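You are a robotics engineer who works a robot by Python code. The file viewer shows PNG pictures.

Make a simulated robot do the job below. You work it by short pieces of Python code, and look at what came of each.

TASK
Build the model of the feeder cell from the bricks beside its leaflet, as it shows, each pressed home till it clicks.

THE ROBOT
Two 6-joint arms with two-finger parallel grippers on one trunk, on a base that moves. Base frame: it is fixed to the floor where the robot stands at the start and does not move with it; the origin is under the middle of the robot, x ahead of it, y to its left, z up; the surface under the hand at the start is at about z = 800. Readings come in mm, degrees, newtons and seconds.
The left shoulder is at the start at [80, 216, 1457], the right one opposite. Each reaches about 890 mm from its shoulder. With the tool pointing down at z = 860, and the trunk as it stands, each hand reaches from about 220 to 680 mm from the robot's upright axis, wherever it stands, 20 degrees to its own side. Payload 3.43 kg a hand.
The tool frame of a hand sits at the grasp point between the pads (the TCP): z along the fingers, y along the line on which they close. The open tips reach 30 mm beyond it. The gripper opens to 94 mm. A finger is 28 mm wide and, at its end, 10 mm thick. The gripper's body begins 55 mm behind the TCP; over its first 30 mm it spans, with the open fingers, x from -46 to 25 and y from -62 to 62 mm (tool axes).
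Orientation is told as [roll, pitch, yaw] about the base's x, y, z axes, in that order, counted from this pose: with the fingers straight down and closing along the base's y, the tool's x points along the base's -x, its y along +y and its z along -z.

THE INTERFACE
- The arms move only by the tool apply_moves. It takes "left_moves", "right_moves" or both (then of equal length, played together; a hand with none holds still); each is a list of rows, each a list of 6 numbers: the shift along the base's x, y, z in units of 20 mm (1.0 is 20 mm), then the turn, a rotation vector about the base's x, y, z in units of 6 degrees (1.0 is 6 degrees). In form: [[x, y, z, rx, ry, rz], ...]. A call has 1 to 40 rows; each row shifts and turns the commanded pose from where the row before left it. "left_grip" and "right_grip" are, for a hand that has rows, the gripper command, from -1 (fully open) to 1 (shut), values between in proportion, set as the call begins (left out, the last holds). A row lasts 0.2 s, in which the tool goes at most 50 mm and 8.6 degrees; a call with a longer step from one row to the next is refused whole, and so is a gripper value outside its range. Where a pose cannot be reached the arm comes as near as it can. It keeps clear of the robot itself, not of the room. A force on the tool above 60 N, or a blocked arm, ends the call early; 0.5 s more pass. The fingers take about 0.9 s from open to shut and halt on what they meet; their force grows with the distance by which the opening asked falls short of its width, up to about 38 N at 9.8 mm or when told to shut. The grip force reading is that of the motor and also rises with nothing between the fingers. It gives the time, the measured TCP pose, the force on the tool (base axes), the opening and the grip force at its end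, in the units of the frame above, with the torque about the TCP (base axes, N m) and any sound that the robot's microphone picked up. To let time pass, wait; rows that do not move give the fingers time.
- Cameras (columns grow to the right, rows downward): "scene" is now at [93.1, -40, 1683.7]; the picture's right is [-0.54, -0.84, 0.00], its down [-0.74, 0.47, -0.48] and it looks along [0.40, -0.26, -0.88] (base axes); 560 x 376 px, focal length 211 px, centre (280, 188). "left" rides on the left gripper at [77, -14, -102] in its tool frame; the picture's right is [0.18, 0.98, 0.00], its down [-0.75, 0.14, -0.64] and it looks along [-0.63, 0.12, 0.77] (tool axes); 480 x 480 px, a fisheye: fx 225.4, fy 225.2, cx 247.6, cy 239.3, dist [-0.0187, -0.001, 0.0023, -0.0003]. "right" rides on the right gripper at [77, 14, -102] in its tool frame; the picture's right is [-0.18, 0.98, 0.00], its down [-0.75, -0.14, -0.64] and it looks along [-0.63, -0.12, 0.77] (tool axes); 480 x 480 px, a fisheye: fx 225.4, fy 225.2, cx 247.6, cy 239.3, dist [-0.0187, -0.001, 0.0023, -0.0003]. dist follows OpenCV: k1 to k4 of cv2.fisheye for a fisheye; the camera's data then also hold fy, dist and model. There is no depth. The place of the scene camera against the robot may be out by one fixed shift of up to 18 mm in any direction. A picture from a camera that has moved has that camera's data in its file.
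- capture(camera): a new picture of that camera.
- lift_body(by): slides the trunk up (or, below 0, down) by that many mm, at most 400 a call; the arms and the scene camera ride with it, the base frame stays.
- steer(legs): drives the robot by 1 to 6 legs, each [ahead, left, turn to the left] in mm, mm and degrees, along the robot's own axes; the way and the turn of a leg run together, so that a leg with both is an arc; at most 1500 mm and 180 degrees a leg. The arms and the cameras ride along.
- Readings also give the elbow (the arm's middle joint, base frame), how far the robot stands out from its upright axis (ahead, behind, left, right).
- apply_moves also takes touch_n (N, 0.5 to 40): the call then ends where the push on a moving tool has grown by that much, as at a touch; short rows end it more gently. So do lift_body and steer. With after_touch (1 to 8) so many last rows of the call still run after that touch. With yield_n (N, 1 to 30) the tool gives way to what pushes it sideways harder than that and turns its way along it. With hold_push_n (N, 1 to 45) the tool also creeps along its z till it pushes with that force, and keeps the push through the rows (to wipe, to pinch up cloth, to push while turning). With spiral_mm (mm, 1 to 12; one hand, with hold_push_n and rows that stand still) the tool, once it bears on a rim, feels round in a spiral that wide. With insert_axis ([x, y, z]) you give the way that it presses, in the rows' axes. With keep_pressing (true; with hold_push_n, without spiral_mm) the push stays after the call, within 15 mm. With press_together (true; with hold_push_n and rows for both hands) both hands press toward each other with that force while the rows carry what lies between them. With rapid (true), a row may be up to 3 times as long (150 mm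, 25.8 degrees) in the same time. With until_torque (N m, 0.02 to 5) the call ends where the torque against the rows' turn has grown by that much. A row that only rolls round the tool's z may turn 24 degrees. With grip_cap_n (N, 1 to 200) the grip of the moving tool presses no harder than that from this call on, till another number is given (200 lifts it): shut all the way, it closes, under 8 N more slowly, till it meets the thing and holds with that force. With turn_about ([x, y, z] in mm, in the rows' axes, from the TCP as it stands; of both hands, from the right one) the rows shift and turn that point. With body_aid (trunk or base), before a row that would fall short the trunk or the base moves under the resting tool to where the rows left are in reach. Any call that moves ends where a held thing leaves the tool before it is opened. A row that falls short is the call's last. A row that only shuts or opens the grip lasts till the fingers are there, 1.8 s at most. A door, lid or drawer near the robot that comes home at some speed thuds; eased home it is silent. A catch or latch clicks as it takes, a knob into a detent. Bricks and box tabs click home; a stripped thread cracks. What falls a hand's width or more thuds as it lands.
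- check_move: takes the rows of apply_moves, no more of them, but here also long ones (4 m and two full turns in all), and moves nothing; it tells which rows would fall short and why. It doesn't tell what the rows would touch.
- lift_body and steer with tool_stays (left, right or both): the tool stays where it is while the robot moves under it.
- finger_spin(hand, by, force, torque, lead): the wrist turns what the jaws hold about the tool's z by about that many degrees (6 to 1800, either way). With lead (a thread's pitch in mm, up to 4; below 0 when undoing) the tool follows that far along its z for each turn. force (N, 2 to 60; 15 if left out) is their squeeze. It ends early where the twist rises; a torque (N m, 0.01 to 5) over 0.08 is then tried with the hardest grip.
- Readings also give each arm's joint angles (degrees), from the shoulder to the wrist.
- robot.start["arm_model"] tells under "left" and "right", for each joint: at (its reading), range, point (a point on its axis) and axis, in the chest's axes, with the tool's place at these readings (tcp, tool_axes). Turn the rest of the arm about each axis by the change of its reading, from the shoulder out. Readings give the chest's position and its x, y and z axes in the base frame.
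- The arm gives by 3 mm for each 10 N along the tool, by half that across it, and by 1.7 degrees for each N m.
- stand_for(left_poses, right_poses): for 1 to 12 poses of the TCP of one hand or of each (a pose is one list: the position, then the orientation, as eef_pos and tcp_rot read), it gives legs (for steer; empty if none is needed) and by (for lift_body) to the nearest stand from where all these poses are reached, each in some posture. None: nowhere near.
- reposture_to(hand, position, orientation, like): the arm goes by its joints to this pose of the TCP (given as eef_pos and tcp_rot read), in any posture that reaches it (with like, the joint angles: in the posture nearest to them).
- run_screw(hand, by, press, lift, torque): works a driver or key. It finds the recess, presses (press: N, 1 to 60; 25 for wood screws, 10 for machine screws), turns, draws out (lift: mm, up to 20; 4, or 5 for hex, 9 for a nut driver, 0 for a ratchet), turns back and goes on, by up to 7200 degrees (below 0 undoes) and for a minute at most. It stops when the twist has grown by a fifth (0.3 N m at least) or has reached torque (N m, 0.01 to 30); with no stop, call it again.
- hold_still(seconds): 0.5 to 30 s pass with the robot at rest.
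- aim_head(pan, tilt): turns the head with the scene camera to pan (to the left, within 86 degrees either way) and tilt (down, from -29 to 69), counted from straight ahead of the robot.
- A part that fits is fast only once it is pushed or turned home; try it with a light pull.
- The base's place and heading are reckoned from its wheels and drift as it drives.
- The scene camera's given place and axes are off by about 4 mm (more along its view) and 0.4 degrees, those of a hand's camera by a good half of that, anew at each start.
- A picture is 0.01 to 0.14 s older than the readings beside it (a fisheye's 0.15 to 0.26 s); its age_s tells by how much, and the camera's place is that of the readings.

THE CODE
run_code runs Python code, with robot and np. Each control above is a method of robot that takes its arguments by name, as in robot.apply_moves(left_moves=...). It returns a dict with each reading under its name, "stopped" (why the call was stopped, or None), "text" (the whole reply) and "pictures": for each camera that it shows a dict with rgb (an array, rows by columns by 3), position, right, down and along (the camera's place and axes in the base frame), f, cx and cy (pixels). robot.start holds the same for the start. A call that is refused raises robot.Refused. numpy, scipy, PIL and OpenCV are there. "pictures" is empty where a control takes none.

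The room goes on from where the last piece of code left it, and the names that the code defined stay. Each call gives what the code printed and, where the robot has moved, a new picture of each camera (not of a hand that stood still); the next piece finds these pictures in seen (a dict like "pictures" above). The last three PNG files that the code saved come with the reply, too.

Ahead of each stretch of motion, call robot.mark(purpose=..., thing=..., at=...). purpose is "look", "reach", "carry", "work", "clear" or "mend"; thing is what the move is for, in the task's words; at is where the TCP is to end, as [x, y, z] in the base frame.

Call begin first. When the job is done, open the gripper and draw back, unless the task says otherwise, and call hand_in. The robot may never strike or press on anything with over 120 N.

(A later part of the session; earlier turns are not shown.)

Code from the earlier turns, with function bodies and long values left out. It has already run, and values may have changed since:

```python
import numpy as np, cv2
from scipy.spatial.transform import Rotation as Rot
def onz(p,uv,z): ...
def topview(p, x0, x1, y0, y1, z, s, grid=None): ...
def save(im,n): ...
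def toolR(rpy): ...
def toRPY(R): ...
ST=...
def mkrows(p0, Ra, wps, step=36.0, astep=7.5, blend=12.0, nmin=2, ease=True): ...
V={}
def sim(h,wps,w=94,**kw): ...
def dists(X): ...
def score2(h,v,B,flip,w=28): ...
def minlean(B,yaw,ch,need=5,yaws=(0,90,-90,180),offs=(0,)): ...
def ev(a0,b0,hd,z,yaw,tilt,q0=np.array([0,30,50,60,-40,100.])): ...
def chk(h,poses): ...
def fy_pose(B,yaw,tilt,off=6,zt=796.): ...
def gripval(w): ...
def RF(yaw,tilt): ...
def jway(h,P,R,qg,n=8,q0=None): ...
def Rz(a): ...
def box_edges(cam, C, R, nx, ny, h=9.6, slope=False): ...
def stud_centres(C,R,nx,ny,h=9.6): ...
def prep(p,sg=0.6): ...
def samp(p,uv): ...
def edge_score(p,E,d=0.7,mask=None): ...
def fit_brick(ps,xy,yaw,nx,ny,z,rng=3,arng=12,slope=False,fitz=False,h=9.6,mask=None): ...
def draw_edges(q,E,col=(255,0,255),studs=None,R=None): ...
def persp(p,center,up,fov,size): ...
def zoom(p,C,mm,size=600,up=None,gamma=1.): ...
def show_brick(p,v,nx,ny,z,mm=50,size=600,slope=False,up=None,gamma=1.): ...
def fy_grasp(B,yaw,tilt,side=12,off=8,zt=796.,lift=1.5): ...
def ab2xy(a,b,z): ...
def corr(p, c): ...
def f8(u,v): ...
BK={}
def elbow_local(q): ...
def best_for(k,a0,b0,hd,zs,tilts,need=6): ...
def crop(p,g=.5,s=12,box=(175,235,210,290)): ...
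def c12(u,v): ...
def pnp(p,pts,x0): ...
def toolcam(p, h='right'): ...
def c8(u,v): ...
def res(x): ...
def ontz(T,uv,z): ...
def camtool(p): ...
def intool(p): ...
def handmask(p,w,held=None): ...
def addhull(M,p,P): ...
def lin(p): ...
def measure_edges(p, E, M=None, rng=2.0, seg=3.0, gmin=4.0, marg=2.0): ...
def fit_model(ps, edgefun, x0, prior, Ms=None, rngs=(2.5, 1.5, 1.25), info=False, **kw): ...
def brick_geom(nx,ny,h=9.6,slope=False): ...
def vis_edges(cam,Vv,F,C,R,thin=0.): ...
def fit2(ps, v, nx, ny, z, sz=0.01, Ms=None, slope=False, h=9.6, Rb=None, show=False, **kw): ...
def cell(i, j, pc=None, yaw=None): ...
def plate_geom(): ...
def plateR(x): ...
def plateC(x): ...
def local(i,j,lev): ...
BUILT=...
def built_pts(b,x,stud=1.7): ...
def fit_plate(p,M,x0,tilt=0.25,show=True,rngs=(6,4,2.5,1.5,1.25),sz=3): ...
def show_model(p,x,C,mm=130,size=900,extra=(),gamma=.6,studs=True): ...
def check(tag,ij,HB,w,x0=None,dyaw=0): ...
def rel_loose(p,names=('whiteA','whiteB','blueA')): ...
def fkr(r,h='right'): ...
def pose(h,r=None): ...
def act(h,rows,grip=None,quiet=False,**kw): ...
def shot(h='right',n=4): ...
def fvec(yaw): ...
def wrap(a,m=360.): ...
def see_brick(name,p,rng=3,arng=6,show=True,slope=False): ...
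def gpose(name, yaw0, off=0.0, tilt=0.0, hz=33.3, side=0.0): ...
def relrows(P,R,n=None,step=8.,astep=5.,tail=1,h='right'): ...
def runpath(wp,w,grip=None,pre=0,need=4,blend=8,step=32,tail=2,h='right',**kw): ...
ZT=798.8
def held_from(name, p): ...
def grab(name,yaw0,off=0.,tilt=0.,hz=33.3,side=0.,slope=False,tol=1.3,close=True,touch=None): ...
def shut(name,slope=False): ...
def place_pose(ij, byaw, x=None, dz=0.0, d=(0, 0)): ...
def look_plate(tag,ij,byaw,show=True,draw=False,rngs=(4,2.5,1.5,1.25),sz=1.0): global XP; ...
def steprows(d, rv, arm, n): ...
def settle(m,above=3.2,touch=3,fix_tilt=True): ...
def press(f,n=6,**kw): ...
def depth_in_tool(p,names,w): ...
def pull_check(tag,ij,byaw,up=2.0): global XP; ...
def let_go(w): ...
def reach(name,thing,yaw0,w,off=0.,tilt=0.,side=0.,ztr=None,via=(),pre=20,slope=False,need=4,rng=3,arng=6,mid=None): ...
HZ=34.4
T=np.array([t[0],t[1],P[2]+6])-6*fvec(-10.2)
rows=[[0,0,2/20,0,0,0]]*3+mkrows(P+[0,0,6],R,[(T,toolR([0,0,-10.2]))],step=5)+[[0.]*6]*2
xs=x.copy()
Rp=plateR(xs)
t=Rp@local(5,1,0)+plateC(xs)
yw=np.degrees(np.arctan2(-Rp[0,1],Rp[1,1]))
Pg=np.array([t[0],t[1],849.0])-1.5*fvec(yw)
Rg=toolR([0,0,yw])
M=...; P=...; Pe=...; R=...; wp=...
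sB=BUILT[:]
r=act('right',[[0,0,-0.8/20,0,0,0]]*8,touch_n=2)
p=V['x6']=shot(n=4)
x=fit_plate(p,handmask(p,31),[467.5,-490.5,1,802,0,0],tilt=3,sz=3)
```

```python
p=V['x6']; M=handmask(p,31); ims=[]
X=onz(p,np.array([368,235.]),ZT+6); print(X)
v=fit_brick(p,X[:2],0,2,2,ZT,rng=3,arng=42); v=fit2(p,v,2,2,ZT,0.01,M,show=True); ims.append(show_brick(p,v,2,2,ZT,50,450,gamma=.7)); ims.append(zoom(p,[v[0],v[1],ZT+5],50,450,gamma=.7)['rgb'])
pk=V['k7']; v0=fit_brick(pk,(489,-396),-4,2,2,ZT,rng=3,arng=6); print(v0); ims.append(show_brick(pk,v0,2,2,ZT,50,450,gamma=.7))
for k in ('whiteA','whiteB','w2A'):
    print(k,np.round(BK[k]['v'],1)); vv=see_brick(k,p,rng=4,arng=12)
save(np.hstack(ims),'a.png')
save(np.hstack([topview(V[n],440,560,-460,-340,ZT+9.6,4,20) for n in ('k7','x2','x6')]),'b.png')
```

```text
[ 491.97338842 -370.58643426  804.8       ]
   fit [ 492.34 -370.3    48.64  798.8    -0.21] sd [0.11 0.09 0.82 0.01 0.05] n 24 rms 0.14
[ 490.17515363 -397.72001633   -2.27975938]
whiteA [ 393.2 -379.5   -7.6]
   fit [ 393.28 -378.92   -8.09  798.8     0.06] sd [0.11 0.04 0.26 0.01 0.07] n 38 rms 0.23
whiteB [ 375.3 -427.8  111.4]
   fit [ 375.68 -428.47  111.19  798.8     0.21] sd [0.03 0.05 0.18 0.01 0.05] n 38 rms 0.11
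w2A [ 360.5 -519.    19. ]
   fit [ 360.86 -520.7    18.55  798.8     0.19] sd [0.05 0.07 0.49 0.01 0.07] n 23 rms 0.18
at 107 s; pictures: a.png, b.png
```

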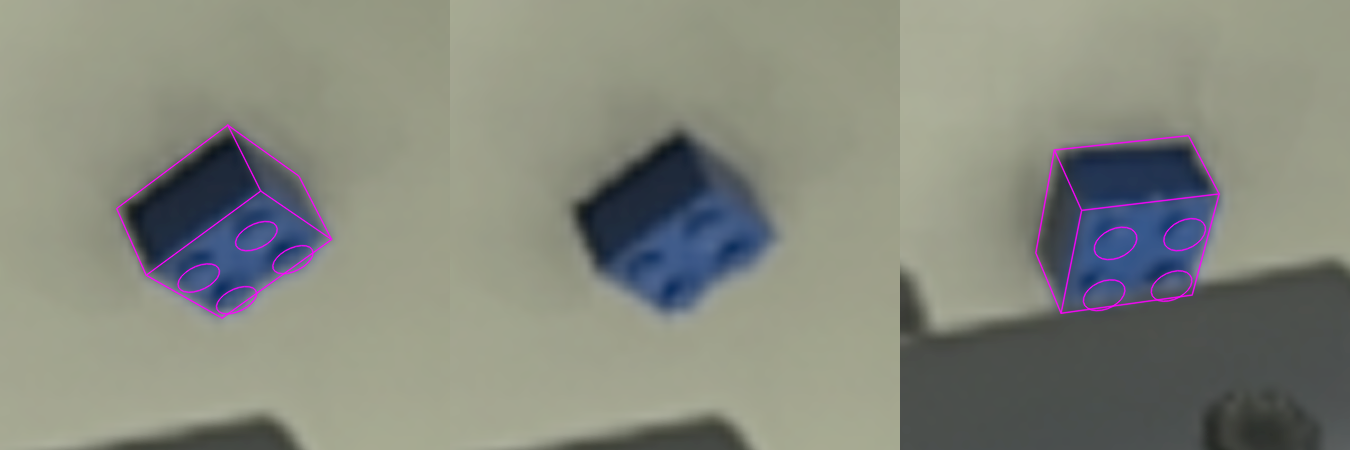

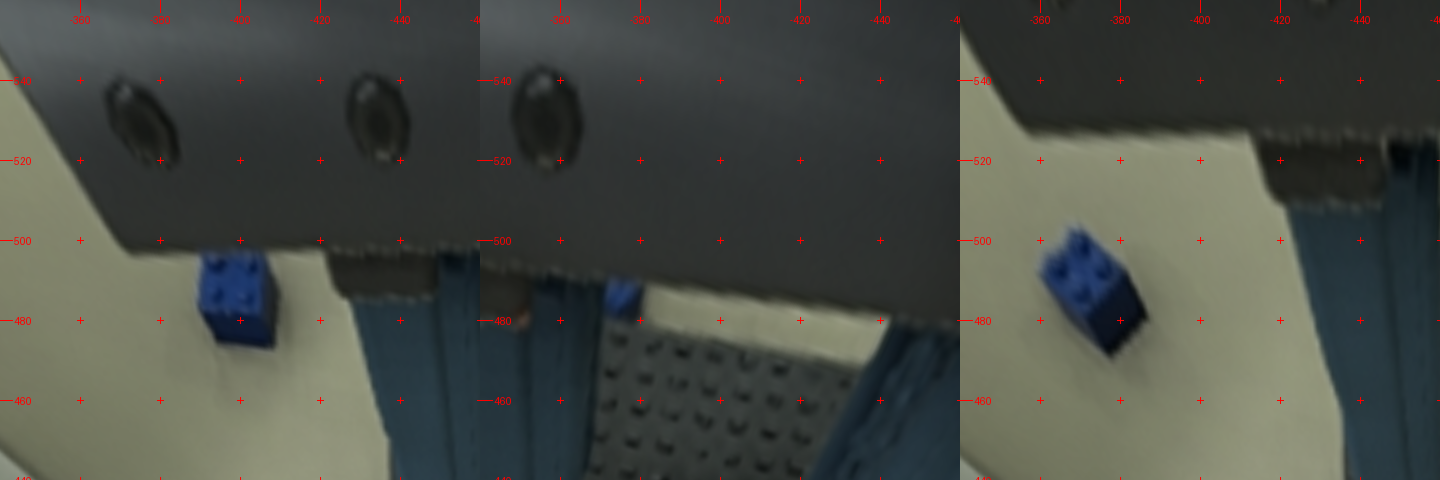

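```python
src12 = r'''
def reach(name,thing,yaw0,w,off=0.,tilt=0.,side=0.,ztr=None,via=(),pre=20,slope=False,need=4,rng=3,arng=6,mid=None,purpose='reach',dry=False,predir=None):
    # the opening is never narrowed here (grab does that); it is widened only after the hand has risen clear
    ST.thing=thing; ST.w=w; P,R=gpose(name,yaw0,off,tilt,HZ,side); p0,Ra=pose('right'); w0=ST.last['right_gripper_width']
    ztr=ztr or max(p0[2]+24,ZT+30+30); A=np.array([p0[0],p0[1],ztr]); Q=P+(np.array([0,0,pre]) if predir is None else np.array(predir,float))
    B=np.array([Q[0],Q[1],max(Q[2]+12,min(ztr,Q[2]+30))]); u=(A-B)*[1,1,0]; u/=np.linalg.norm(u)
    wp=list(via)+[(B+u*8 if mid is None else mid,R),(Q,R)]
    if dry: return sim('right',[(A,Ra)]+wp+[(P,R)],max(w,w0))
    robot.mark(purpose=purpose,thing=thing,at=list(P))
    if w>w0+2:
        act('right',mkrows(p0,Ra,[(A,Ra)],step=14,ease=False),quiet=True); runpath(wp,w,grip=gripval(w),need=need)
    else: runpath([(A,Ra)]+wp,w0,need=need)
    p=V[name+'_far']=shot(); v=see_brick(name,p,rng=rng,arng=arng,slope=slope); b=BK[name]
    save(show_brick(p,v,b['nx'],b['ny'],ZT,70 if b['nx']<6 else 120,600,gamma=.7,slope=slope),'f.png')
def grab(name,yaw0,off=0.,tilt=0.,hz=None,side=0.,slope=False,tol=1.5,close=True,touch=None):
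    P,R=gpose(name,yaw0,off,tilt,hz or HZ,side)
    kw={} if touch is None else dict(touch_n=touch)
    if ST.last['right_gripper_width']>ST.w+4: kw['grip']=gripval(ST.w)
    r=act('right',relrows(P,R,step=9,tail=2),**kw)
    if r['stopped']: return None
    p=V[name+'_pre']=shot(); see_brick(name,p,rng=0,slope=slope); hb,hR=held_from(name,p)
    ye=wrap(BK[name]['v'][2]-toRPY(camtool(p)[1])[2],90.); print('   brick in tool',np.round(hb,2),'yaw off %.2f'%ye)
    if abs(ye)>tol or not close: return None
    return shut(name,slope)
'''
open('h12.py','w').write(src12); exec(src12)
XP=np.array([466.9,-490.2,1.0,802,0,0])
SPARE0=np.array([490.3,-395.5,-3.])
BK['spareB']['v']=np.array([492.3,-370.3,48.6])
ST.thing='base plate'; let_go(39)
reach('spareB','spare blue 2x2 brick',48,28,tilt=-14,purpose='mend',dry=True,ztr=868)
```

```text
clearance [('fore-leaf', (37, 9)), ('flange-leaf', (61, 8)), ('finger-strut', (63, 10)), ('body-strut', (69, 10))] ikerr 0.0 q [-15.   9.  69.  11. -69. -53.] n 11
at 108 s; pictures: scene, right
```

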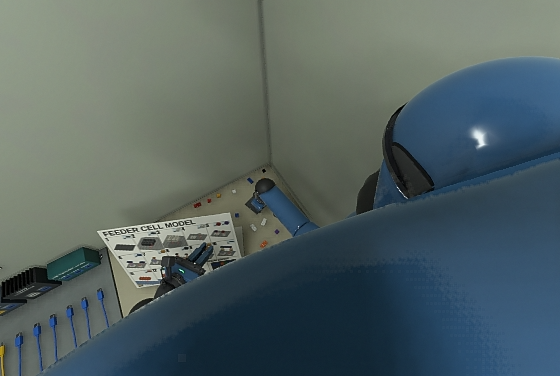

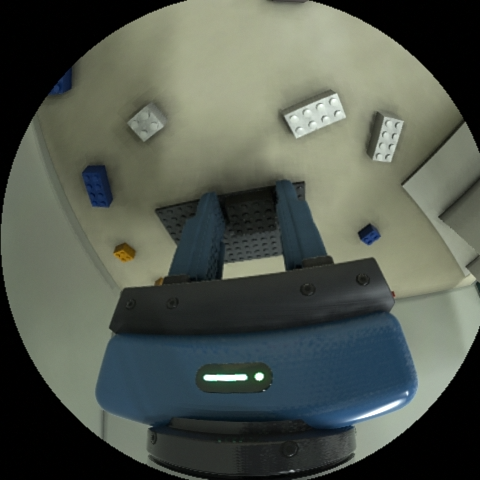

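```python
HZ=32.4
reach('spareB','spare blue 2x2 brick',48,28,tilt=-10,off=-2,purpose='mend',ztr=868)
H=grab('spareB',48,tilt=-10,off=-2,tol=3)
HZ=34.4
```

```text
clearance [('fore-leaf', (25, 11)), ('flange-leaf', (56, 7)), ('finger-strut', (64, 11)), ('body-strut', (65, 9))] ikerr 0.0 q [-17.  10.  72.   8. -75. -49.] n 12
t=110.4 fk [ 488.4 -372.4  853.2] [  0.2 -10.   48.6] rd [-0.3 -0.5 -0.1] F [0.07, 0.35, -0.22] -0.3 w 38.8 gf 0.1  
   fit [ 492.94 -369.9    46.89  798.8    -0.16] sd [0.07 0.06 0.6  0.01 0.06] n 24 rms 0.15
t=111.9 fk [ 490.5 -372.8  833. ] [-0.1 -9.8 47. ] rd [-1.2 -0.3  0.3] F [-0.07, 0.25, -0.53] 0.2 w 27.7 gf 0.2  
   fit [ 491.49 -370.13   46.6   798.8    -0.07] sd [0.14 0.1  0.96 0.01 0.12] n 24 rms 0.32
   brick in tool [ 3.25  1.17 34.18] yaw off -0.43
t=114.1 fk [ 491.4 -373.1  833.3] [-0.2 -9.8 46.7] rd [-2.  -0.1 -0.1] F [-0.16, 0.02, 0.33] 1.2 w 15.6 gf 7.8  
   fit [ 493.33 -371.28   45.14  798.8    -0.03] sd [3.56 3.53 3.81 0.01 0.17] n 7 rms 0.08
   held [ 3.25  0.01 34.42] yaw off -1.53
at 114 s; pictures: scene, right, f.png, g.png
```

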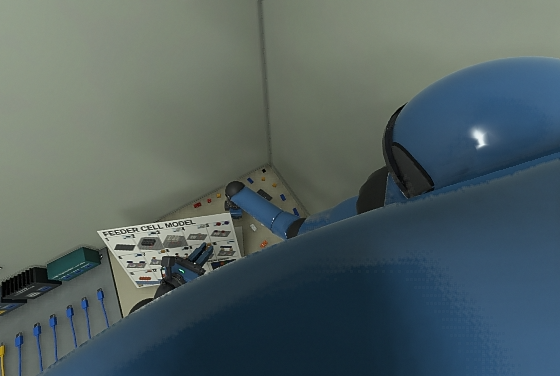

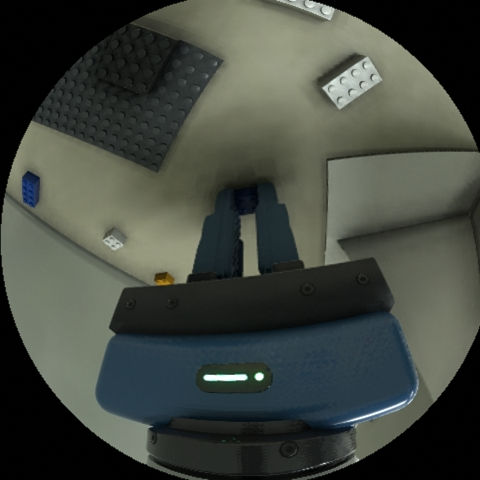

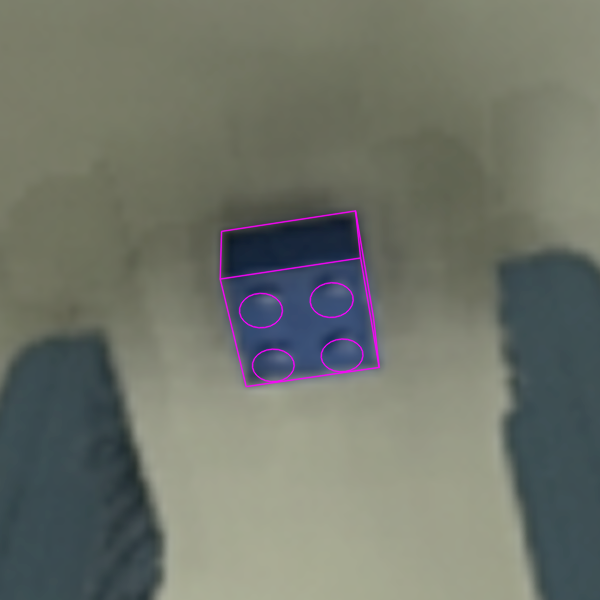

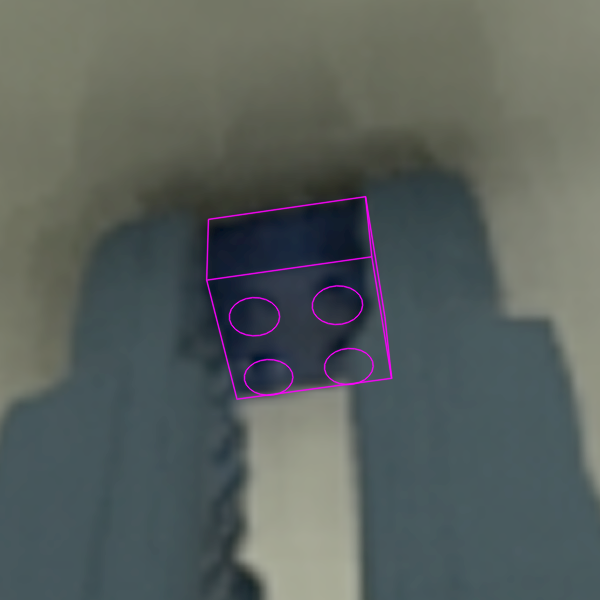

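```python
H=ST.held; p0,Ra=pose('right'); R=Rz(87-46.6)@Ra; P=np.array([SPARE0[0],SPARE0[1],ZT])-R@H['hb']; P[2]=p0[2]+0.2
robot.mark(purpose='mend',thing='spare blue 2x2 brick',at=list(P))
runpath([(p0+[0,-4,7],Rz(6)@Ra),(P+[0,3,7],Rz(-4)@R),(P,R)],16,step=18,blend=3)
let_go(26)
reach('whiteA','first white 2x4 brick',-8,26,ztr=860)
for k in ('spareB',):
    BK[k]['v']=SPARE0.copy()
```

```text
clearance [('fore-leaf', (26, 0)), ('body-strut', (64, 0)), ('box-strut', (67, 0)), ('flange-leaf', (69, 0))] ikerr 0.0 q [-13.  15.  61.  10. -76. -93.] n 10
t=116.2 fk [ 489.5 -397.3  833.4] [-0.  -9.8 87. ] rd [-1.3 -0.4 -0.2] F [-0.02, -0.51, -0.22] -0.3 w 15.7 gf 8.0  
clearance [('fore-leaf', (9, 14)), ('flange-leaf', (18, 14)), ('body-leaf', (25, 14)), ('cam-leaf', (49, 14))] ikerr 0.0 q [-21.  -2.  87.   0. -85.  13.] n 18
t=120.9 fk [ 392.1 -379.7  853. ] [ 0.  -0.1 -7.8] rd [ 1.6 -0.1  0.9] F [0.02, 0.08, -0.64] 0.4 w 26.4 gf 0.1  
   fit [ 391.56 -380.1    -6.93  798.8     0.04] sd [0.1  0.05 0.32 0.01 0.06] n 32 rms 0.18
at 121 s; pictures: scene, right, f.png
```

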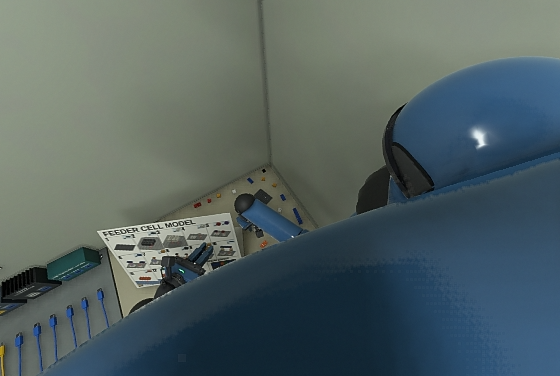

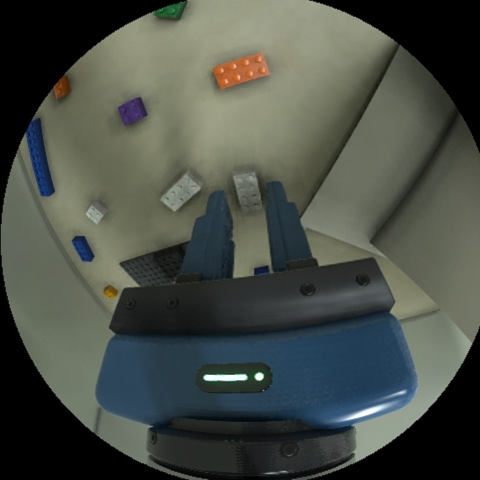

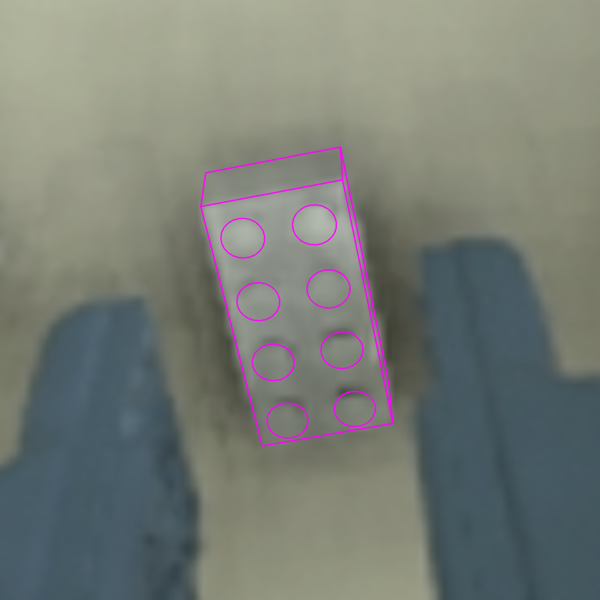

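```python
src13 = r'''
def refit_held(p,fit_yaw=False,show=True,rngs=(2.5,1.5,1.25)):
    # the held brick against the tool, its depth kept
    H=ST.held; P,R=camtool(p); Vv,F=brick_geom(H['nx'],H['ny'],9.6,H['slope']); M=handmask(p,p['w']); hb0=H['hb'].copy(); hR0=H['R'].copy()
    f=hR0@np.array([0,0,1.]); ex=np.cross([0,1,0],-f)
    def st(x): return hb0+ex*x[0],Rot.from_rotvec(f*x[1],degrees=True).as_matrix()@hR0
    def ef(p,x,xr):
        c,Q=st(xr); ed=vis_edges(np.asarray(p['position']),Vv,F,P+R@c,R@Q,0.25)
        W0=Vv@Q.T; ed=[e for e in ed if abs((W0[e[1]]-W0[e[0]])[1])>0.7*np.linalg.norm(W0[e[1]]-W0[e[0]])]
        c,Q=st(x); W=Vv@(R@Q).T+P+R@c; return [(W[i],W[j],k) for i,j,k in ed]
    x,sd,n,rms,Ob=fit_model(p,ef,[0,0],[2,3 if fit_yaw else 0.01],M,rngs=rngs,info=True,marg=1.2,seg=2.)
    if show: print('   held refit',np.round(x,2),'sd',np.round(sd,2),'n',n,'rms %.2f'%rms)
    return st(x[:2]),x,sd
def square_held():
    # the pads square the brick: take out its turn about its own upright
    H=ST.held; Q=H['R']; y=Q.T@np.array([0,1,0.]); a=wrap(np.degrees(np.arctan2(y[1],y[0])),90.); Q=Q@Rz(a)
    y=Q.T@np.array([0,1,0.]); k=np.round(y); H['R']=Q@Rot.align_vectors([y],[k])[0].as_matrix(); H['hb'][1]=-0.0
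def carry(ij,byaw,dz=7,d=(0,0),ztr=None,via=(),need=4,over=16,lift=None):
    P,R=place_pose(ij,byaw,dz=dz,d=d); p0,Ra=pose('right'); ztr=ztr or max(P[2]+over,p0[2]+26)
    robot.mark(purpose='carry',thing=ST.thing,at=list(place_pose(ij,byaw)[0]))
    A=np.array([p0[0],p0[1],min(ztr,p0[2]+45)]) if lift is None else p0+np.array(lift,float); B=np.array([P[0],P[1],ztr]); u=(A-B)*[1,1,0]; u/=np.linalg.norm(u)
    return runpath([(A,Ra)]+list(via)+[(B+u*6,R),(P,R)],ST.last['right_gripper_width'],grip=1,grip_cap_n=200,pre=1,need=need,blend=7)
def aim(tag,ij,byaw,draw=70,refit=True,fit_yaw=False):
    if refit:
        (c,Q),x,sd=refit_held(shot(n=6),fit_yaw)
        if sd[0]<0.3: ST.held['hb']=c
        if fit_yaw and sd[1]<0.8: ST.held['R']=Q
    return look_plate(tag,ij,byaw,draw=draw)
'''
open('h13.py','w').write(src13); exec(src13)
BK['whiteA']['v'][2]=-7.6
H=grab('whiteA',-8,tol=3)
if H:
    square_held(); print(H['hb'],np.round(H['R'],3))
    carry((4,2,1),0)
    m=aim('wa1',(4,2,1),0,draw=110)
```

```text
t=122.4 fk [ 393.3 -379.5  833.9] [ 0.  -0.2 -7.8] rd [-0.3  0.3 -0.9] F [0.65, -0.42, 0.31] -0.1 w 26.4 gf 0.1  
   fit [ 392.61 -379.97   -7.28  798.8     0.22] sd [0.11 0.04 0.26 0.01 0.06] n 33 rms 0.17
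   brick in tool [ 0.77 -0.57 35.09] yaw off 0.55
t=124.0 fk [ 393.5 -380.2  834.1] [-0.2  0.  -7.9] rd [-0.7  0.5 -1.1] F [0.01, -0.25, 0.22] 1.4 w 15.5 gf 5.1  
   fit [ 393.   -380.29   -6.17  798.8     0.01] sd [0.16 0.67 2.94 0.01 0.19] n 9 rms 0.16
   held [ 0.47  0.   35.26] yaw off 1.73
[ 0.46541868 -0.         35.26436943] [[-1.    -0.     0.001]
 [ 0.     1.    -0.   ]
 [-0.001  0.    -1.   ]]
clearance [('fore-leaf', (11, 2)), ('flange-leaf', (18, 2)), ('body-leaf', (24, 2)), ('cam-leaf', (51, 0))] ikerr 0.0 q [ -7.   7.  77.   0. -83. -10.] n 10
t=126.2 fk [ 442.7 -466.1  853.5] [0.4 0.1 1.2] rd [ 0.7 -0.4 -0.8] F [0.18, -0.62, -0.46] -0.3 w 14.5 gf 34.4  
   held refit [-0.1   0.    0.24] sd [0.1  0.01 0.14] n 14 rms 0.13
   plate [ 465.97 -489.68    1.03  802.11   -0.14    0.35   -0.21] sd [0.39 0.11 0.08 0.61 0.18 0.19 0.21] n 70 rms 0.13
   to go [-0.62 -0.24 -6.39] yaw -0.19 tilt [-0.41 -0.09]
at 126 s; pictures: scene, right, g.png, m.png
```

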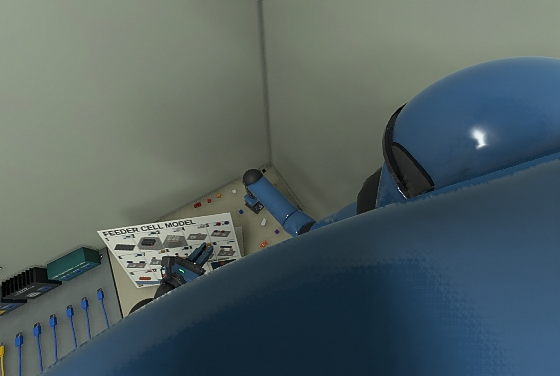

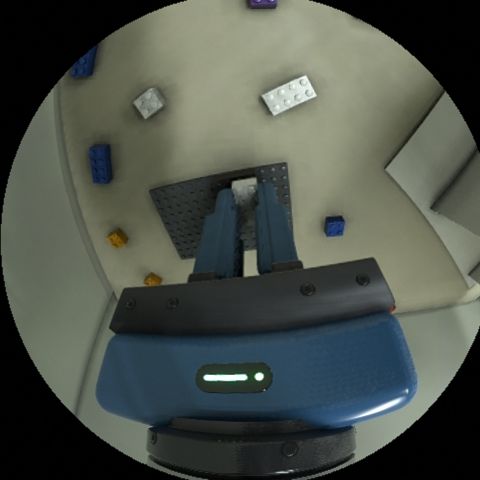

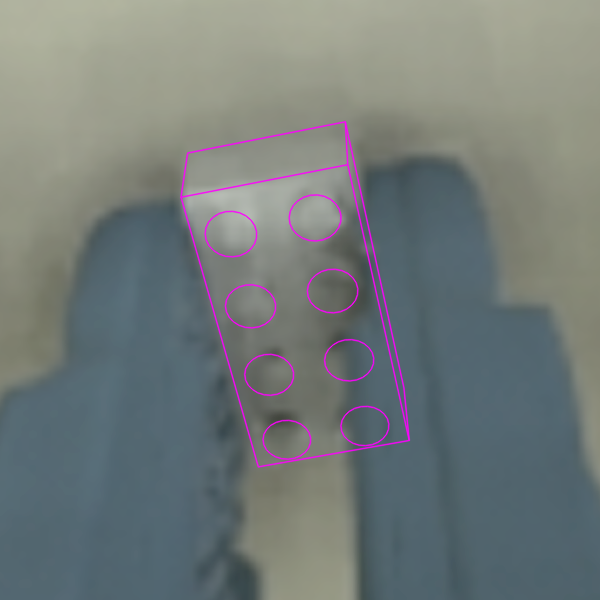

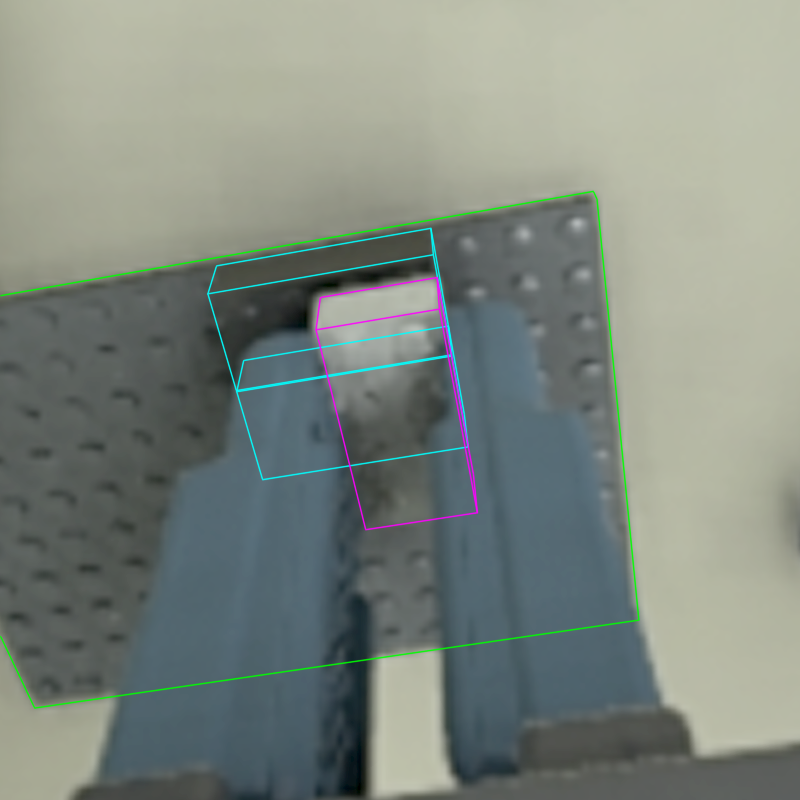

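```python
def contact_fix(m,p):
    # resting on the studs, the brick is 1.7 mm high: slide the estimate along the line of sight
    d=m[0]; P,R=camtool(p); Bw=P+R@ST.held['hb']; s=Bw-p['position']; k=-(1.7+d[2])/s[2]*-1
    dd=d-s*((1.7+d[2])/s[2]); print('   if on the studs:',np.round(dd,2)); return dd
r=settle(m)
m=aim('wa2',(4,2,1),0,draw=70,refit=False); dd=contact_fix(m,V['wa2'])
```

```text
t=128.2 fk [ 441.9 -465.8  848. ] [-0.3  0.2  1.2] rd [ 0.9 -0.8  0.5] F [-0.6, -0.1, 0.4] 0.4 w 14.5 gf 34.6  stopped in row 7 (right hand): the force on the tool changed by as much as was asked; the commanded pose now lies on the row's line, as far along as t
   plate [ 466.21 -489.94    0.98  802.13   -0.18    0.42   -0.12] sd [0.36 0.11 0.08 0.56 0.18 0.18 0.2 ] n 71 rms 0.10
   to go [ 0.47 -0.33 -0.9 ] yaw -0.23 tilt [ 0.29 -0.1 ]
   if on the studs: [ 0.92 -0.4  -1.7 ]
at 128 s; pictures: scene, right, m.png
```

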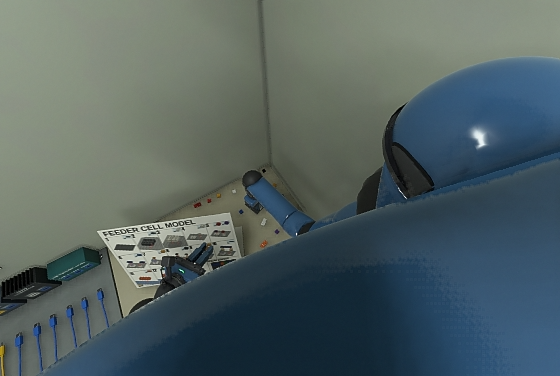

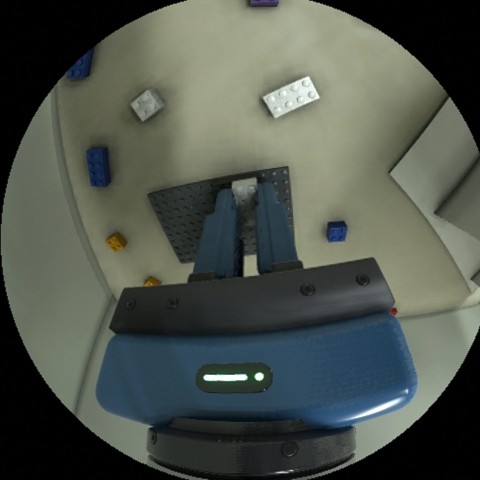

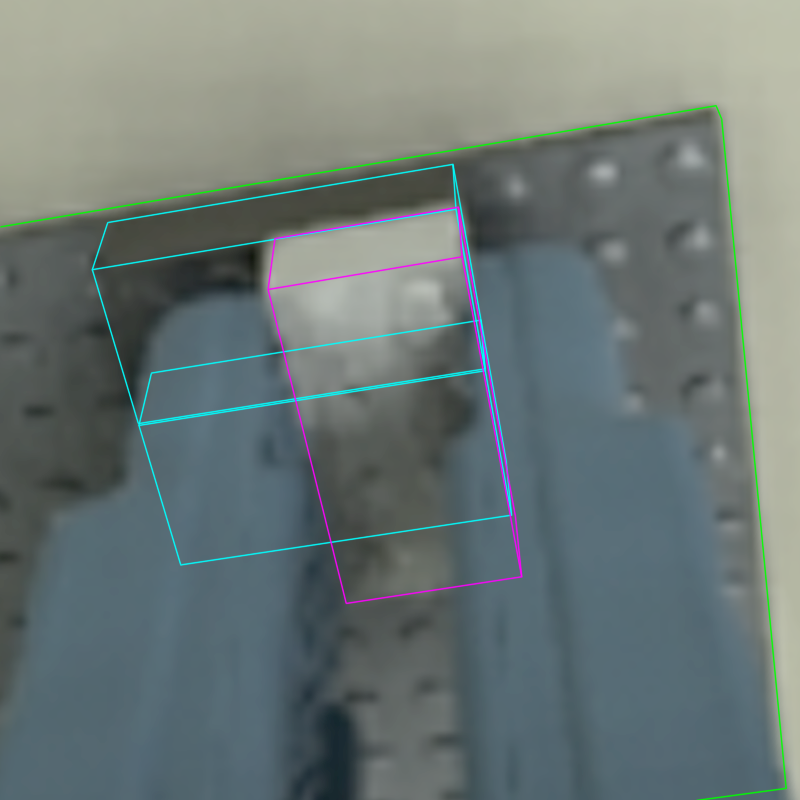

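```python
robot.mark(purpose='work',thing=ST.thing,at=list(pose('right')[0]-[0,0,1.7]))
r=press(36,7); print(r['right_moment'])
m=aim('wa3',(4,2,1),0,draw=70,refit=True)
```

```text
t=129.8 fk [ 441.1 -466.3  848.4] [-0.4 -0.   1.3] rd [ 1.7 -0.2 -0.1] F [-4.88, 0.35, 28.76] 36.9 w 14.5 gf 34.7  
[0.06, 0.23, 0.02]
   held refit [-0.07 -0.    0.22] sd [0.09 0.01 0.13] n 15 rms 0.14
   plate [ 465.58 -490.49    1.1   802.63   -0.13    0.44   -0.1 ] sd [0.38 0.11 0.08 0.59 0.18 0.19 0.21] n 73 rms 0.12
   to go [ 0.4  -0.39 -0.79] yaw -0.21 tilt [0.4 0.1]
at 130 s; pictures: scene, left, m.png
```

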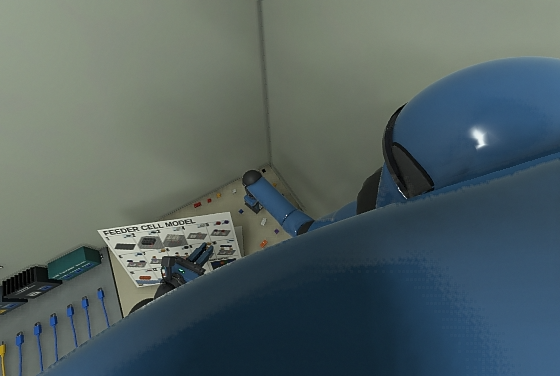

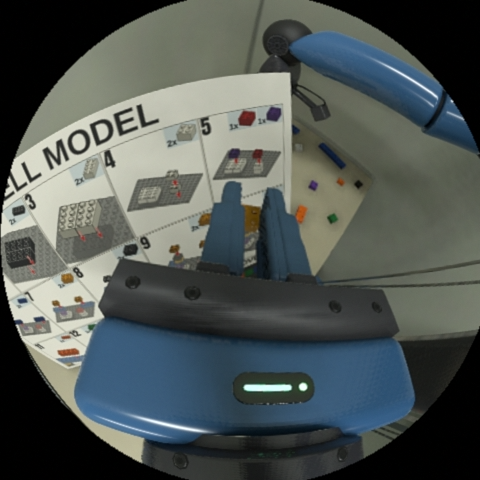

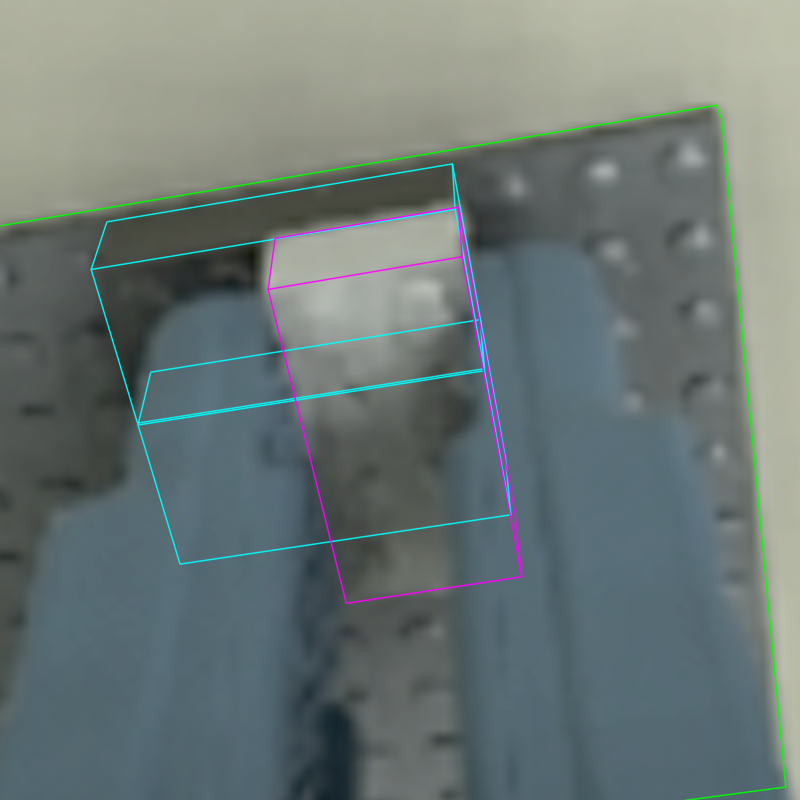

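```python
def fix_depth(m,p):
    # the brick rests on the studs: correct its depth in the fingers along the line of sight
    d=m[0]; P,R=camtool(p); H=ST.held; Bw=P+R@H['hb']; s=Bw-p['position']; Bw=Bw+s*((1.7+d[2])/s[2]); y=H['hb'][1]; H['hb']=R.T@(Bw-P); H['hb'][1]=y; print('   hb now',np.round(H['hb'],2))
fix_depth((np.array([0.47,-0.33,-0.9]),),V['wa2'])
press(1,5)
m=look_plate('wa4',(4,2,1),0)
act('right',steprows([m[0][0],m[0][1],0.7],[0,0,0],m[3],2)+[[0.]*6]*2)
m=look_plate('wa5',(4,2,1),0)
```

```text
hb now [ 0.75  0.   34.47]
t=130.9 fk [ 442.4 -466.4  848.6] [-0.3  0.1  1.3] rd [ 0.5 -0.7 -0.2] F [-1.28, 0.31, 7.23] -0.2 w 14.5 gf 34.4  
   plate [ 466.9  -490.05    1.04  802.83   -0.2     0.32   -0.16] sd [0.39 0.11 0.09 0.6  0.19 0.19 0.22] n 71 rms 0.12
   to go [ 0.93  0.09 -1.67] yaw -0.27 tilt [ 0.3  -0.02]
t=132.0 fk [ 442.3 -466.2  848.8] [-0.3  0.1  1.2] rd [ 0.9 -0.3  0.1] F [0.06, -0.37, 0.05] -0.1 w 14.5 gf 33.4  
   plate [ 466.12 -490.7     0.92  802.22   -0.08    0.28   -0.21] sd [0.4  0.12 0.08 0.61 0.17 0.18 0.22] n 70 rms 0.12
   to go [ 0.26 -0.67 -2.45] yaw -0.29 tilt [ 0.3 -0. ]
at 132 s; pictures: scene, left
```

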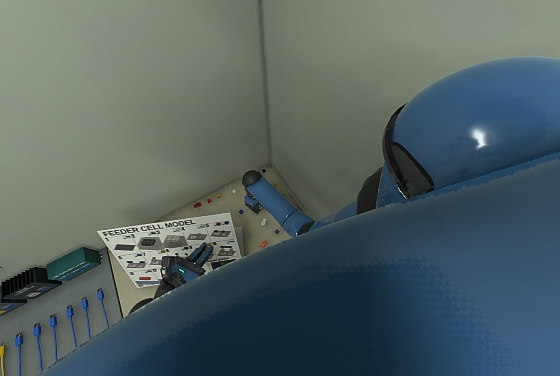

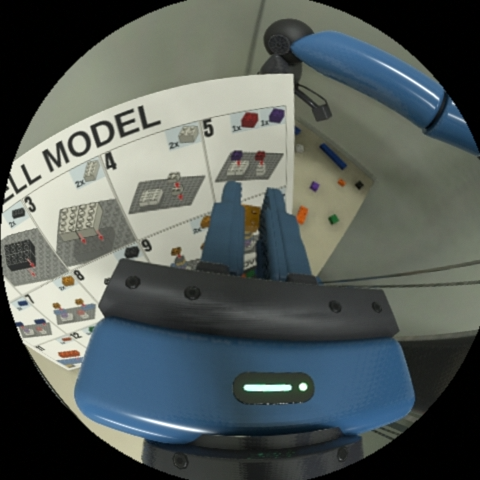

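```python
r=act('right',steprows([0.25,-0.55,0],[0,0,0],m[3],1)+[[0,0,-0.5/20,0,0,0]]*6,touch_n=2)
m=look_plate('wa6',(4,2,1),0)
```

```text
t=133.5 fk [ 442.8 -467.1  848. ] [-0.3  0.2  1.2] rd [1.  0.8 0.3] F [0.1, -0.1, 1.0] 1.0 w 14.5 gf 35.2  stopped in row 5 (right hand): the force on the tool changed by as much as was asked; the commanded pose now lies on the row's line, as far along as t
   plate [ 465.63 -490.28    0.91  802.4    -0.15    0.4    -0.21] sd [0.4  0.11 0.08 0.62 0.18 0.19 0.23] n 72 rms 0.11
   to go [-0.64  0.62 -1.45] yaw -0.30 tilt [ 0.29 -0.1 ]
at 133 s; pictures: scene
```

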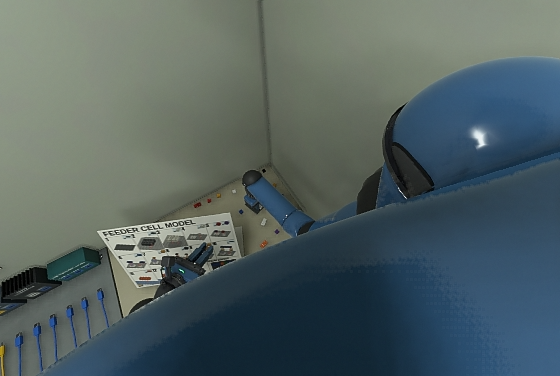

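```python
r=act('right',[[0.]*6]*3,hold_push_n=36,spiral_mm=2); print(r['stopped'],[l for l in r['text'].split('\n')][-4:])
m=aim('wa7',(4,2,1),0,draw=70,refit=False)
```

```text
t=150.5 fk [ 443.6 -469.6  848.3] [-0.2 -0.2  0.2] rd [ 1.3 -0.  -1.9] F [-0.26, -0.07, 7.91] 7.2 w 14.5 gf 35.1  
None ['stands out: [517.0, 399.0, 378.0, 328.0]', 'chest position: [41.9, -175.5, 1489.4]', 'chest axes: [[0.9592, -0.2827, 0.0001], [0.2827, 0.9592, -0.0004], [0.0, 0.0004, 1.0]]', 'head pan, tilt: [-32.4, 61.3]']
   plate [ 466.85 -493.75    0.21  803.19   -0.17    0.42   -0.13] sd [0.4  0.12 0.08 0.62 0.18 0.19 0.22] n 72 rms 0.10
   to go [-0.16 -0.11 -0.97] yaw 0.02 tilt [0.17 0.23]
at 151 s; pictures: scene, m.png
```

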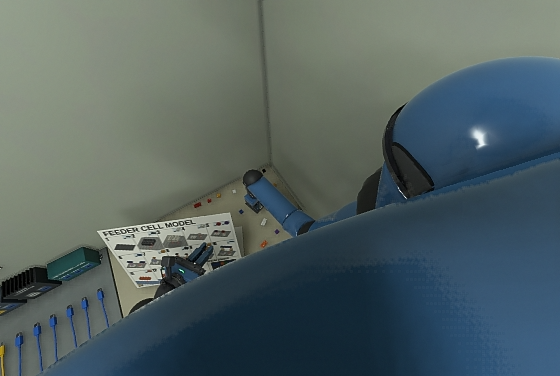

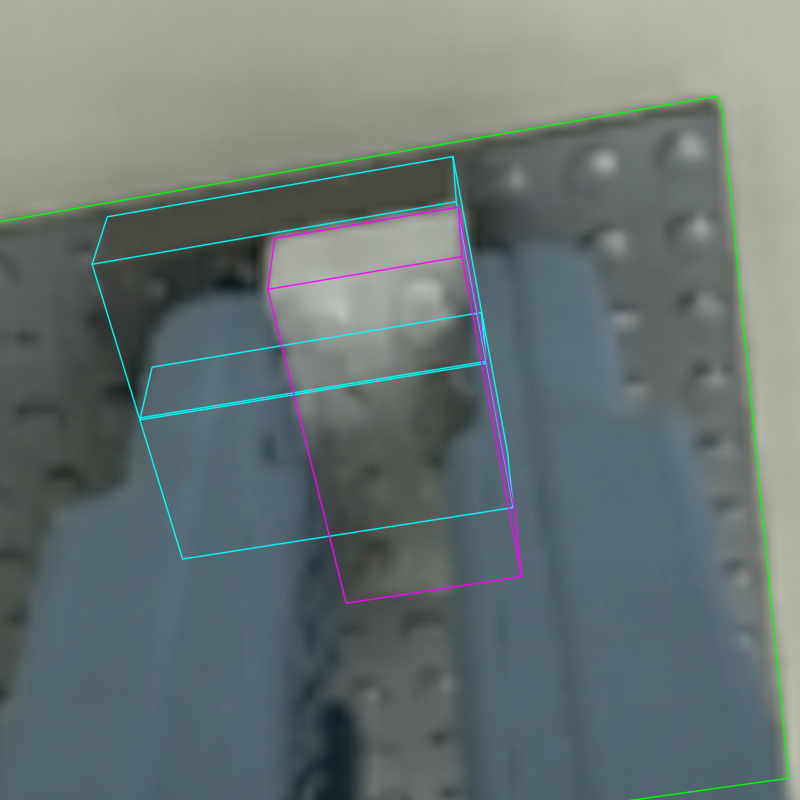

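```python
print([l for l in r['text'].split('\n') if 'spiral' in l or 'touch' in l or 'felt' in l], [k for k in r if not k.startswith(('left_','right_'))])
r=press(36,7); print(r['right_moment'])
m=aim('wa8',(4,2,1),0,draw=False,refit=False)
```

```text
['the right tool went since the first touch: [1.0, -2.1, -0.6]'] ['stopped', 'text', 'time', "right joints allow a turn about the tool's z of", 'the right tool went since the first touch', 'trunk travel left (down, up)', 'robot x, y, heading', 'stands out', 'chest position', 'chest axes', 'head pan, tilt', 'pictures']
t=152.1 fk [ 444.6 -469.9  848.1] [-0.4 -0.4  0.7] rd [-0.1  1.  -0.8] F [-2.02, 0.91, 30.35] 37.1 w 14.5 gf 34.8 HEARD click 
[0.07, 0.24, -0.13]
   plate [ 468.13 -494.23    0.27  804.     -0.12    0.46   -0.03] sd [0.39 0.11 0.08 0.6  0.17 0.19 0.22] n 74 rms 0.12
   to go [-0.05 -0.17  0.09] yaw -0.43 tilt [0.37 0.49]
at 152 s; pictures: scene
```

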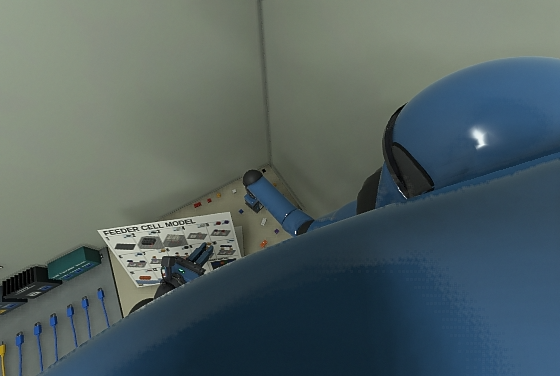

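```python
src13=src13.replace("H['hb'][1]=-0.0","H['hb'][1]=-0.18"); exec(src13); open('h13.py','w').write(src13)
if pull_check('wa9',(4,2,1),0):
    let_go(24)
    reach('whiteB','second white 2x4 brick',21,42,off=-7.5)
```

```text
to go [-0.07 -0.16  0.11] yaw -0.41 tilt [0.38 0.39]
   to go [-0.24 -0.11  0.3 ] yaw -0.36 tilt [0.24 0.2 ]
   pull: hand rose 0.5, gap grew -0.19
clearance [('fore-leaf', (57, 5)), ('flange-leaf', (65, 4)), ('body-leaf', (68, 7)), ('upper-right', (72, 0))] ikerr 0.0 q [-13.  -4.  88.   0. -85. -25.] n 8
t=158.0 fk [ 382.5 -426.7  852.5] [-0.1  0.  21.3] rd [ 1.1 -0.1 -0.4] F [-0.4, -0.01, -0.3] -0.3 w 41.6 gf 0.0  
   fit [ 374.98 -428.78  111.21  798.8     0.23] sd [0.06 0.06 0.35 0.01 0.07] n 37 rms 0.18
at 158 s; pictures: scene, right, f.png
```

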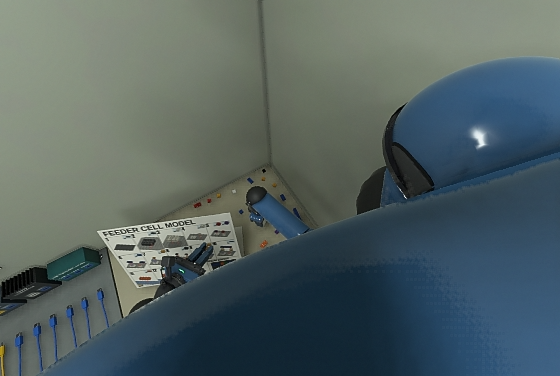

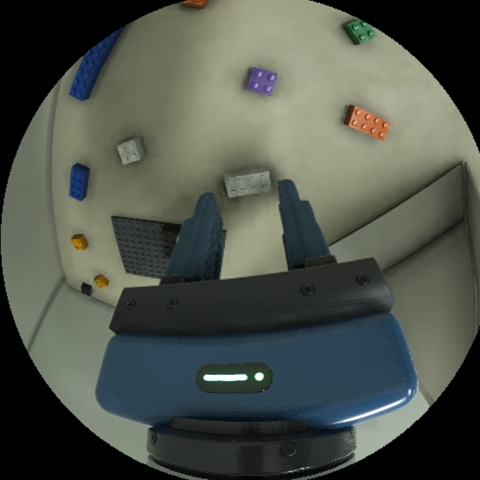

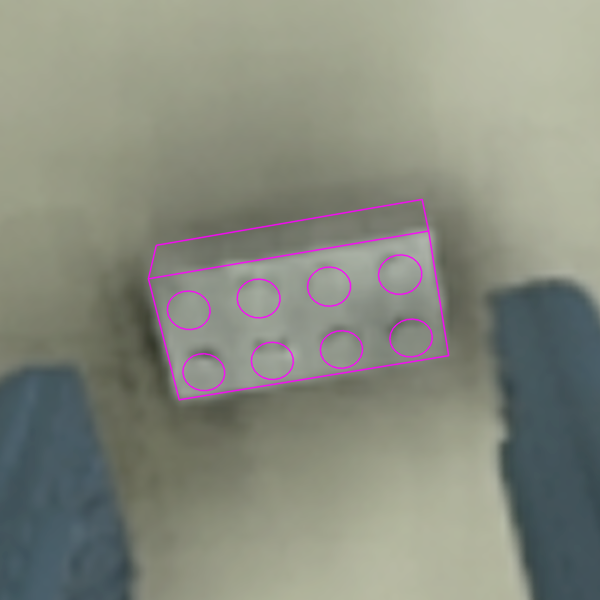

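```python
for l in ST.log[-7:-2]: print(l[2],len(l[1]),l[3]['right_force'],l[3].get('right_mean force'),np.round(pose('right',l[3])[0],1),l[3]['right_eef_pos'])
H=grab('whiteB',21,off=-7.5)
if H:
    print(H['hb'],np.round(H['R'],3)); square_held()
    P,R=place_pose((6,2,1),0); print(P,toRPY(R))
```

```text
{'hold_push_n': 36} 7 [-2.8, 0.0, 37.1] [-2.02, 0.91, 30.35] [ 444.6 -469.9  848.1] [444.5, -468.9, 847.3]
{'hold_push_n': 1} 5 [0.1, 0.3, 2.1] [-0.1, 0.68, 8.05] [ 442.7 -469.5  847.5] [441.7, -468.6, 846.0]
{} 3 [-1.0, 1.1, -0.5] [0.11, 0.07, 0.1] [ 442.4 -469.   848.1] [442.0, -469.8, 847.5]
{} 2 [0.0, 0.0, -0.2] None [ 443.1 -469.5  847.7] [442.4, -469.7, 846.4]
{} 2 [0.3, -0.3, -0.2] [0.0, -0.16, 0.71] [ 442.7 -469.   846.1] [444.5, -470.1, 844.9]
t=159.5 fk [ 381.3 -426.   833.3] [ 0.3  0.3 21.2] rd [0.4 0.6 0.9] F [-0.08, 0.09, -0.34] 0.0 w 41.6 gf 0.1  
   fit [ 374.65 -428.68  111.16  798.8     0.33] sd [0.06 0.05 0.34 0.01 0.07] n 34 rms 0.21
   brick in tool [ 6.99 -0.29 34.54] yaw off -0.08
t=161.6 fk [ 382.5 -425.5  833.9] [ 0.3  0.2 21.2] rd [-0.7  0.5  0.7] F [0.18, -0.01, 0.26] 0.6 w 31.3 gf 7.5  
   fit [ 375.31 -427.55  111.36  798.8    -0.01] sd [0.17 0.44 0.43 0.01 0.11] n 22 rms 0.14
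   held [ 7.3   0.5  35.12] yaw off 0.12
[ 7.30499947  0.05       35.1203012 ] [[ 0.002  1.     0.003]
 [ 1.    -0.002  0.005]
 [ 0.005  0.003 -1.   ]]
[ 442.3728263  -493.35413284  848.05543732] [  0.           0.19286003 -89.5032069 ]
at 162 s; pictures: scene, right, g.png
```

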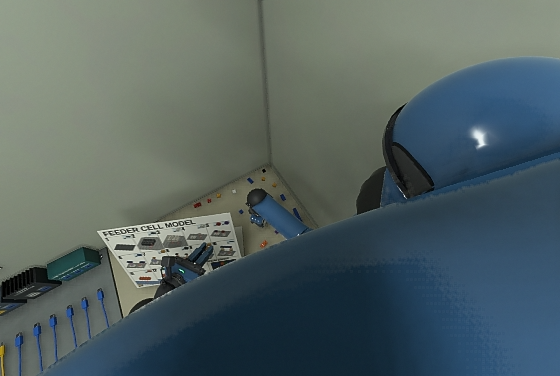

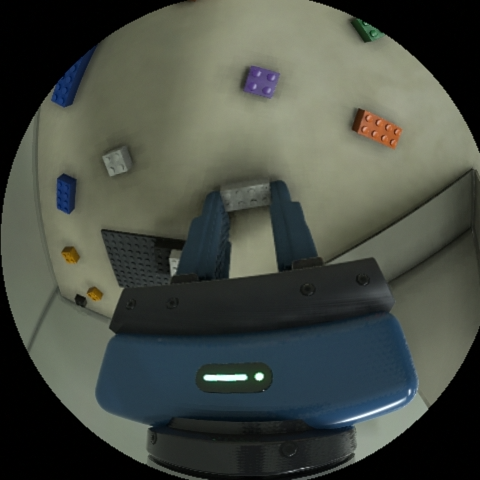

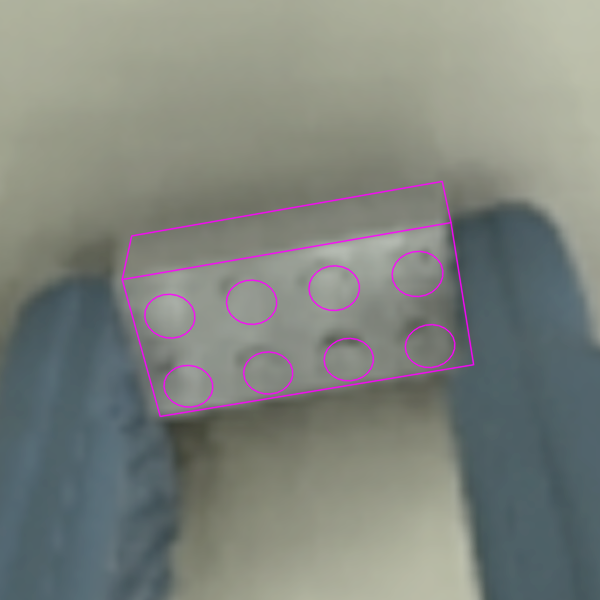

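```python
def pose(h,r=None):
    r=r or ST.last; p,R,_,_=fkr(r,h); R=Rot.from_matrix([R,toolR(r[h+'_tcp_rot'])]).mean().as_matrix()
    return 0.55*p+0.45*np.array(r[h+'_eef_pos']),R
ST.held['hb'][[0,2]]=[7.3,35.1]
XP=np.array([466.5,-493.8,0.3,802.2,0,0])
carry((6,2,1),0,dz=5.5,d=(0,-4),over=20)
m=aim('wb1',(6,2,1),0,draw=110,fit_yaw=True)
```

```text
clearance [('cam-leaf', (57, 13)), ('fore-leaf', (58, 2)), ('body-leaf', (63, 2)), ('flange-leaf', (63, 2))] ikerr 0.0 q [ -3.   8.  75.   0. -83.  76.] n 22
t=166.1 fk [ 441.9 -498.6  851.1] [ -0.    0.1 -89.6] rd [ 0.8 -0.2  0.1] F [0.52, 0.06, -0.25] 0.0 w 30.6 gf 35.2  
   held refit [0.06 0.45 0.2 ] sd [0.03 0.22 0.05] n 39 rms 0.20
   plate [ 466.17 -493.09    0.79  802.56    0.41   -0.      0.17] sd [0.05 0.2  0.04 0.54 0.09 0.15 0.19] n 90 rms 0.14
   to go [ 0.41  5.66 -3.8 ] yaw -0.09 tilt [ 0.09 -0.04]
at 166 s; pictures: scene, right, m.png
```

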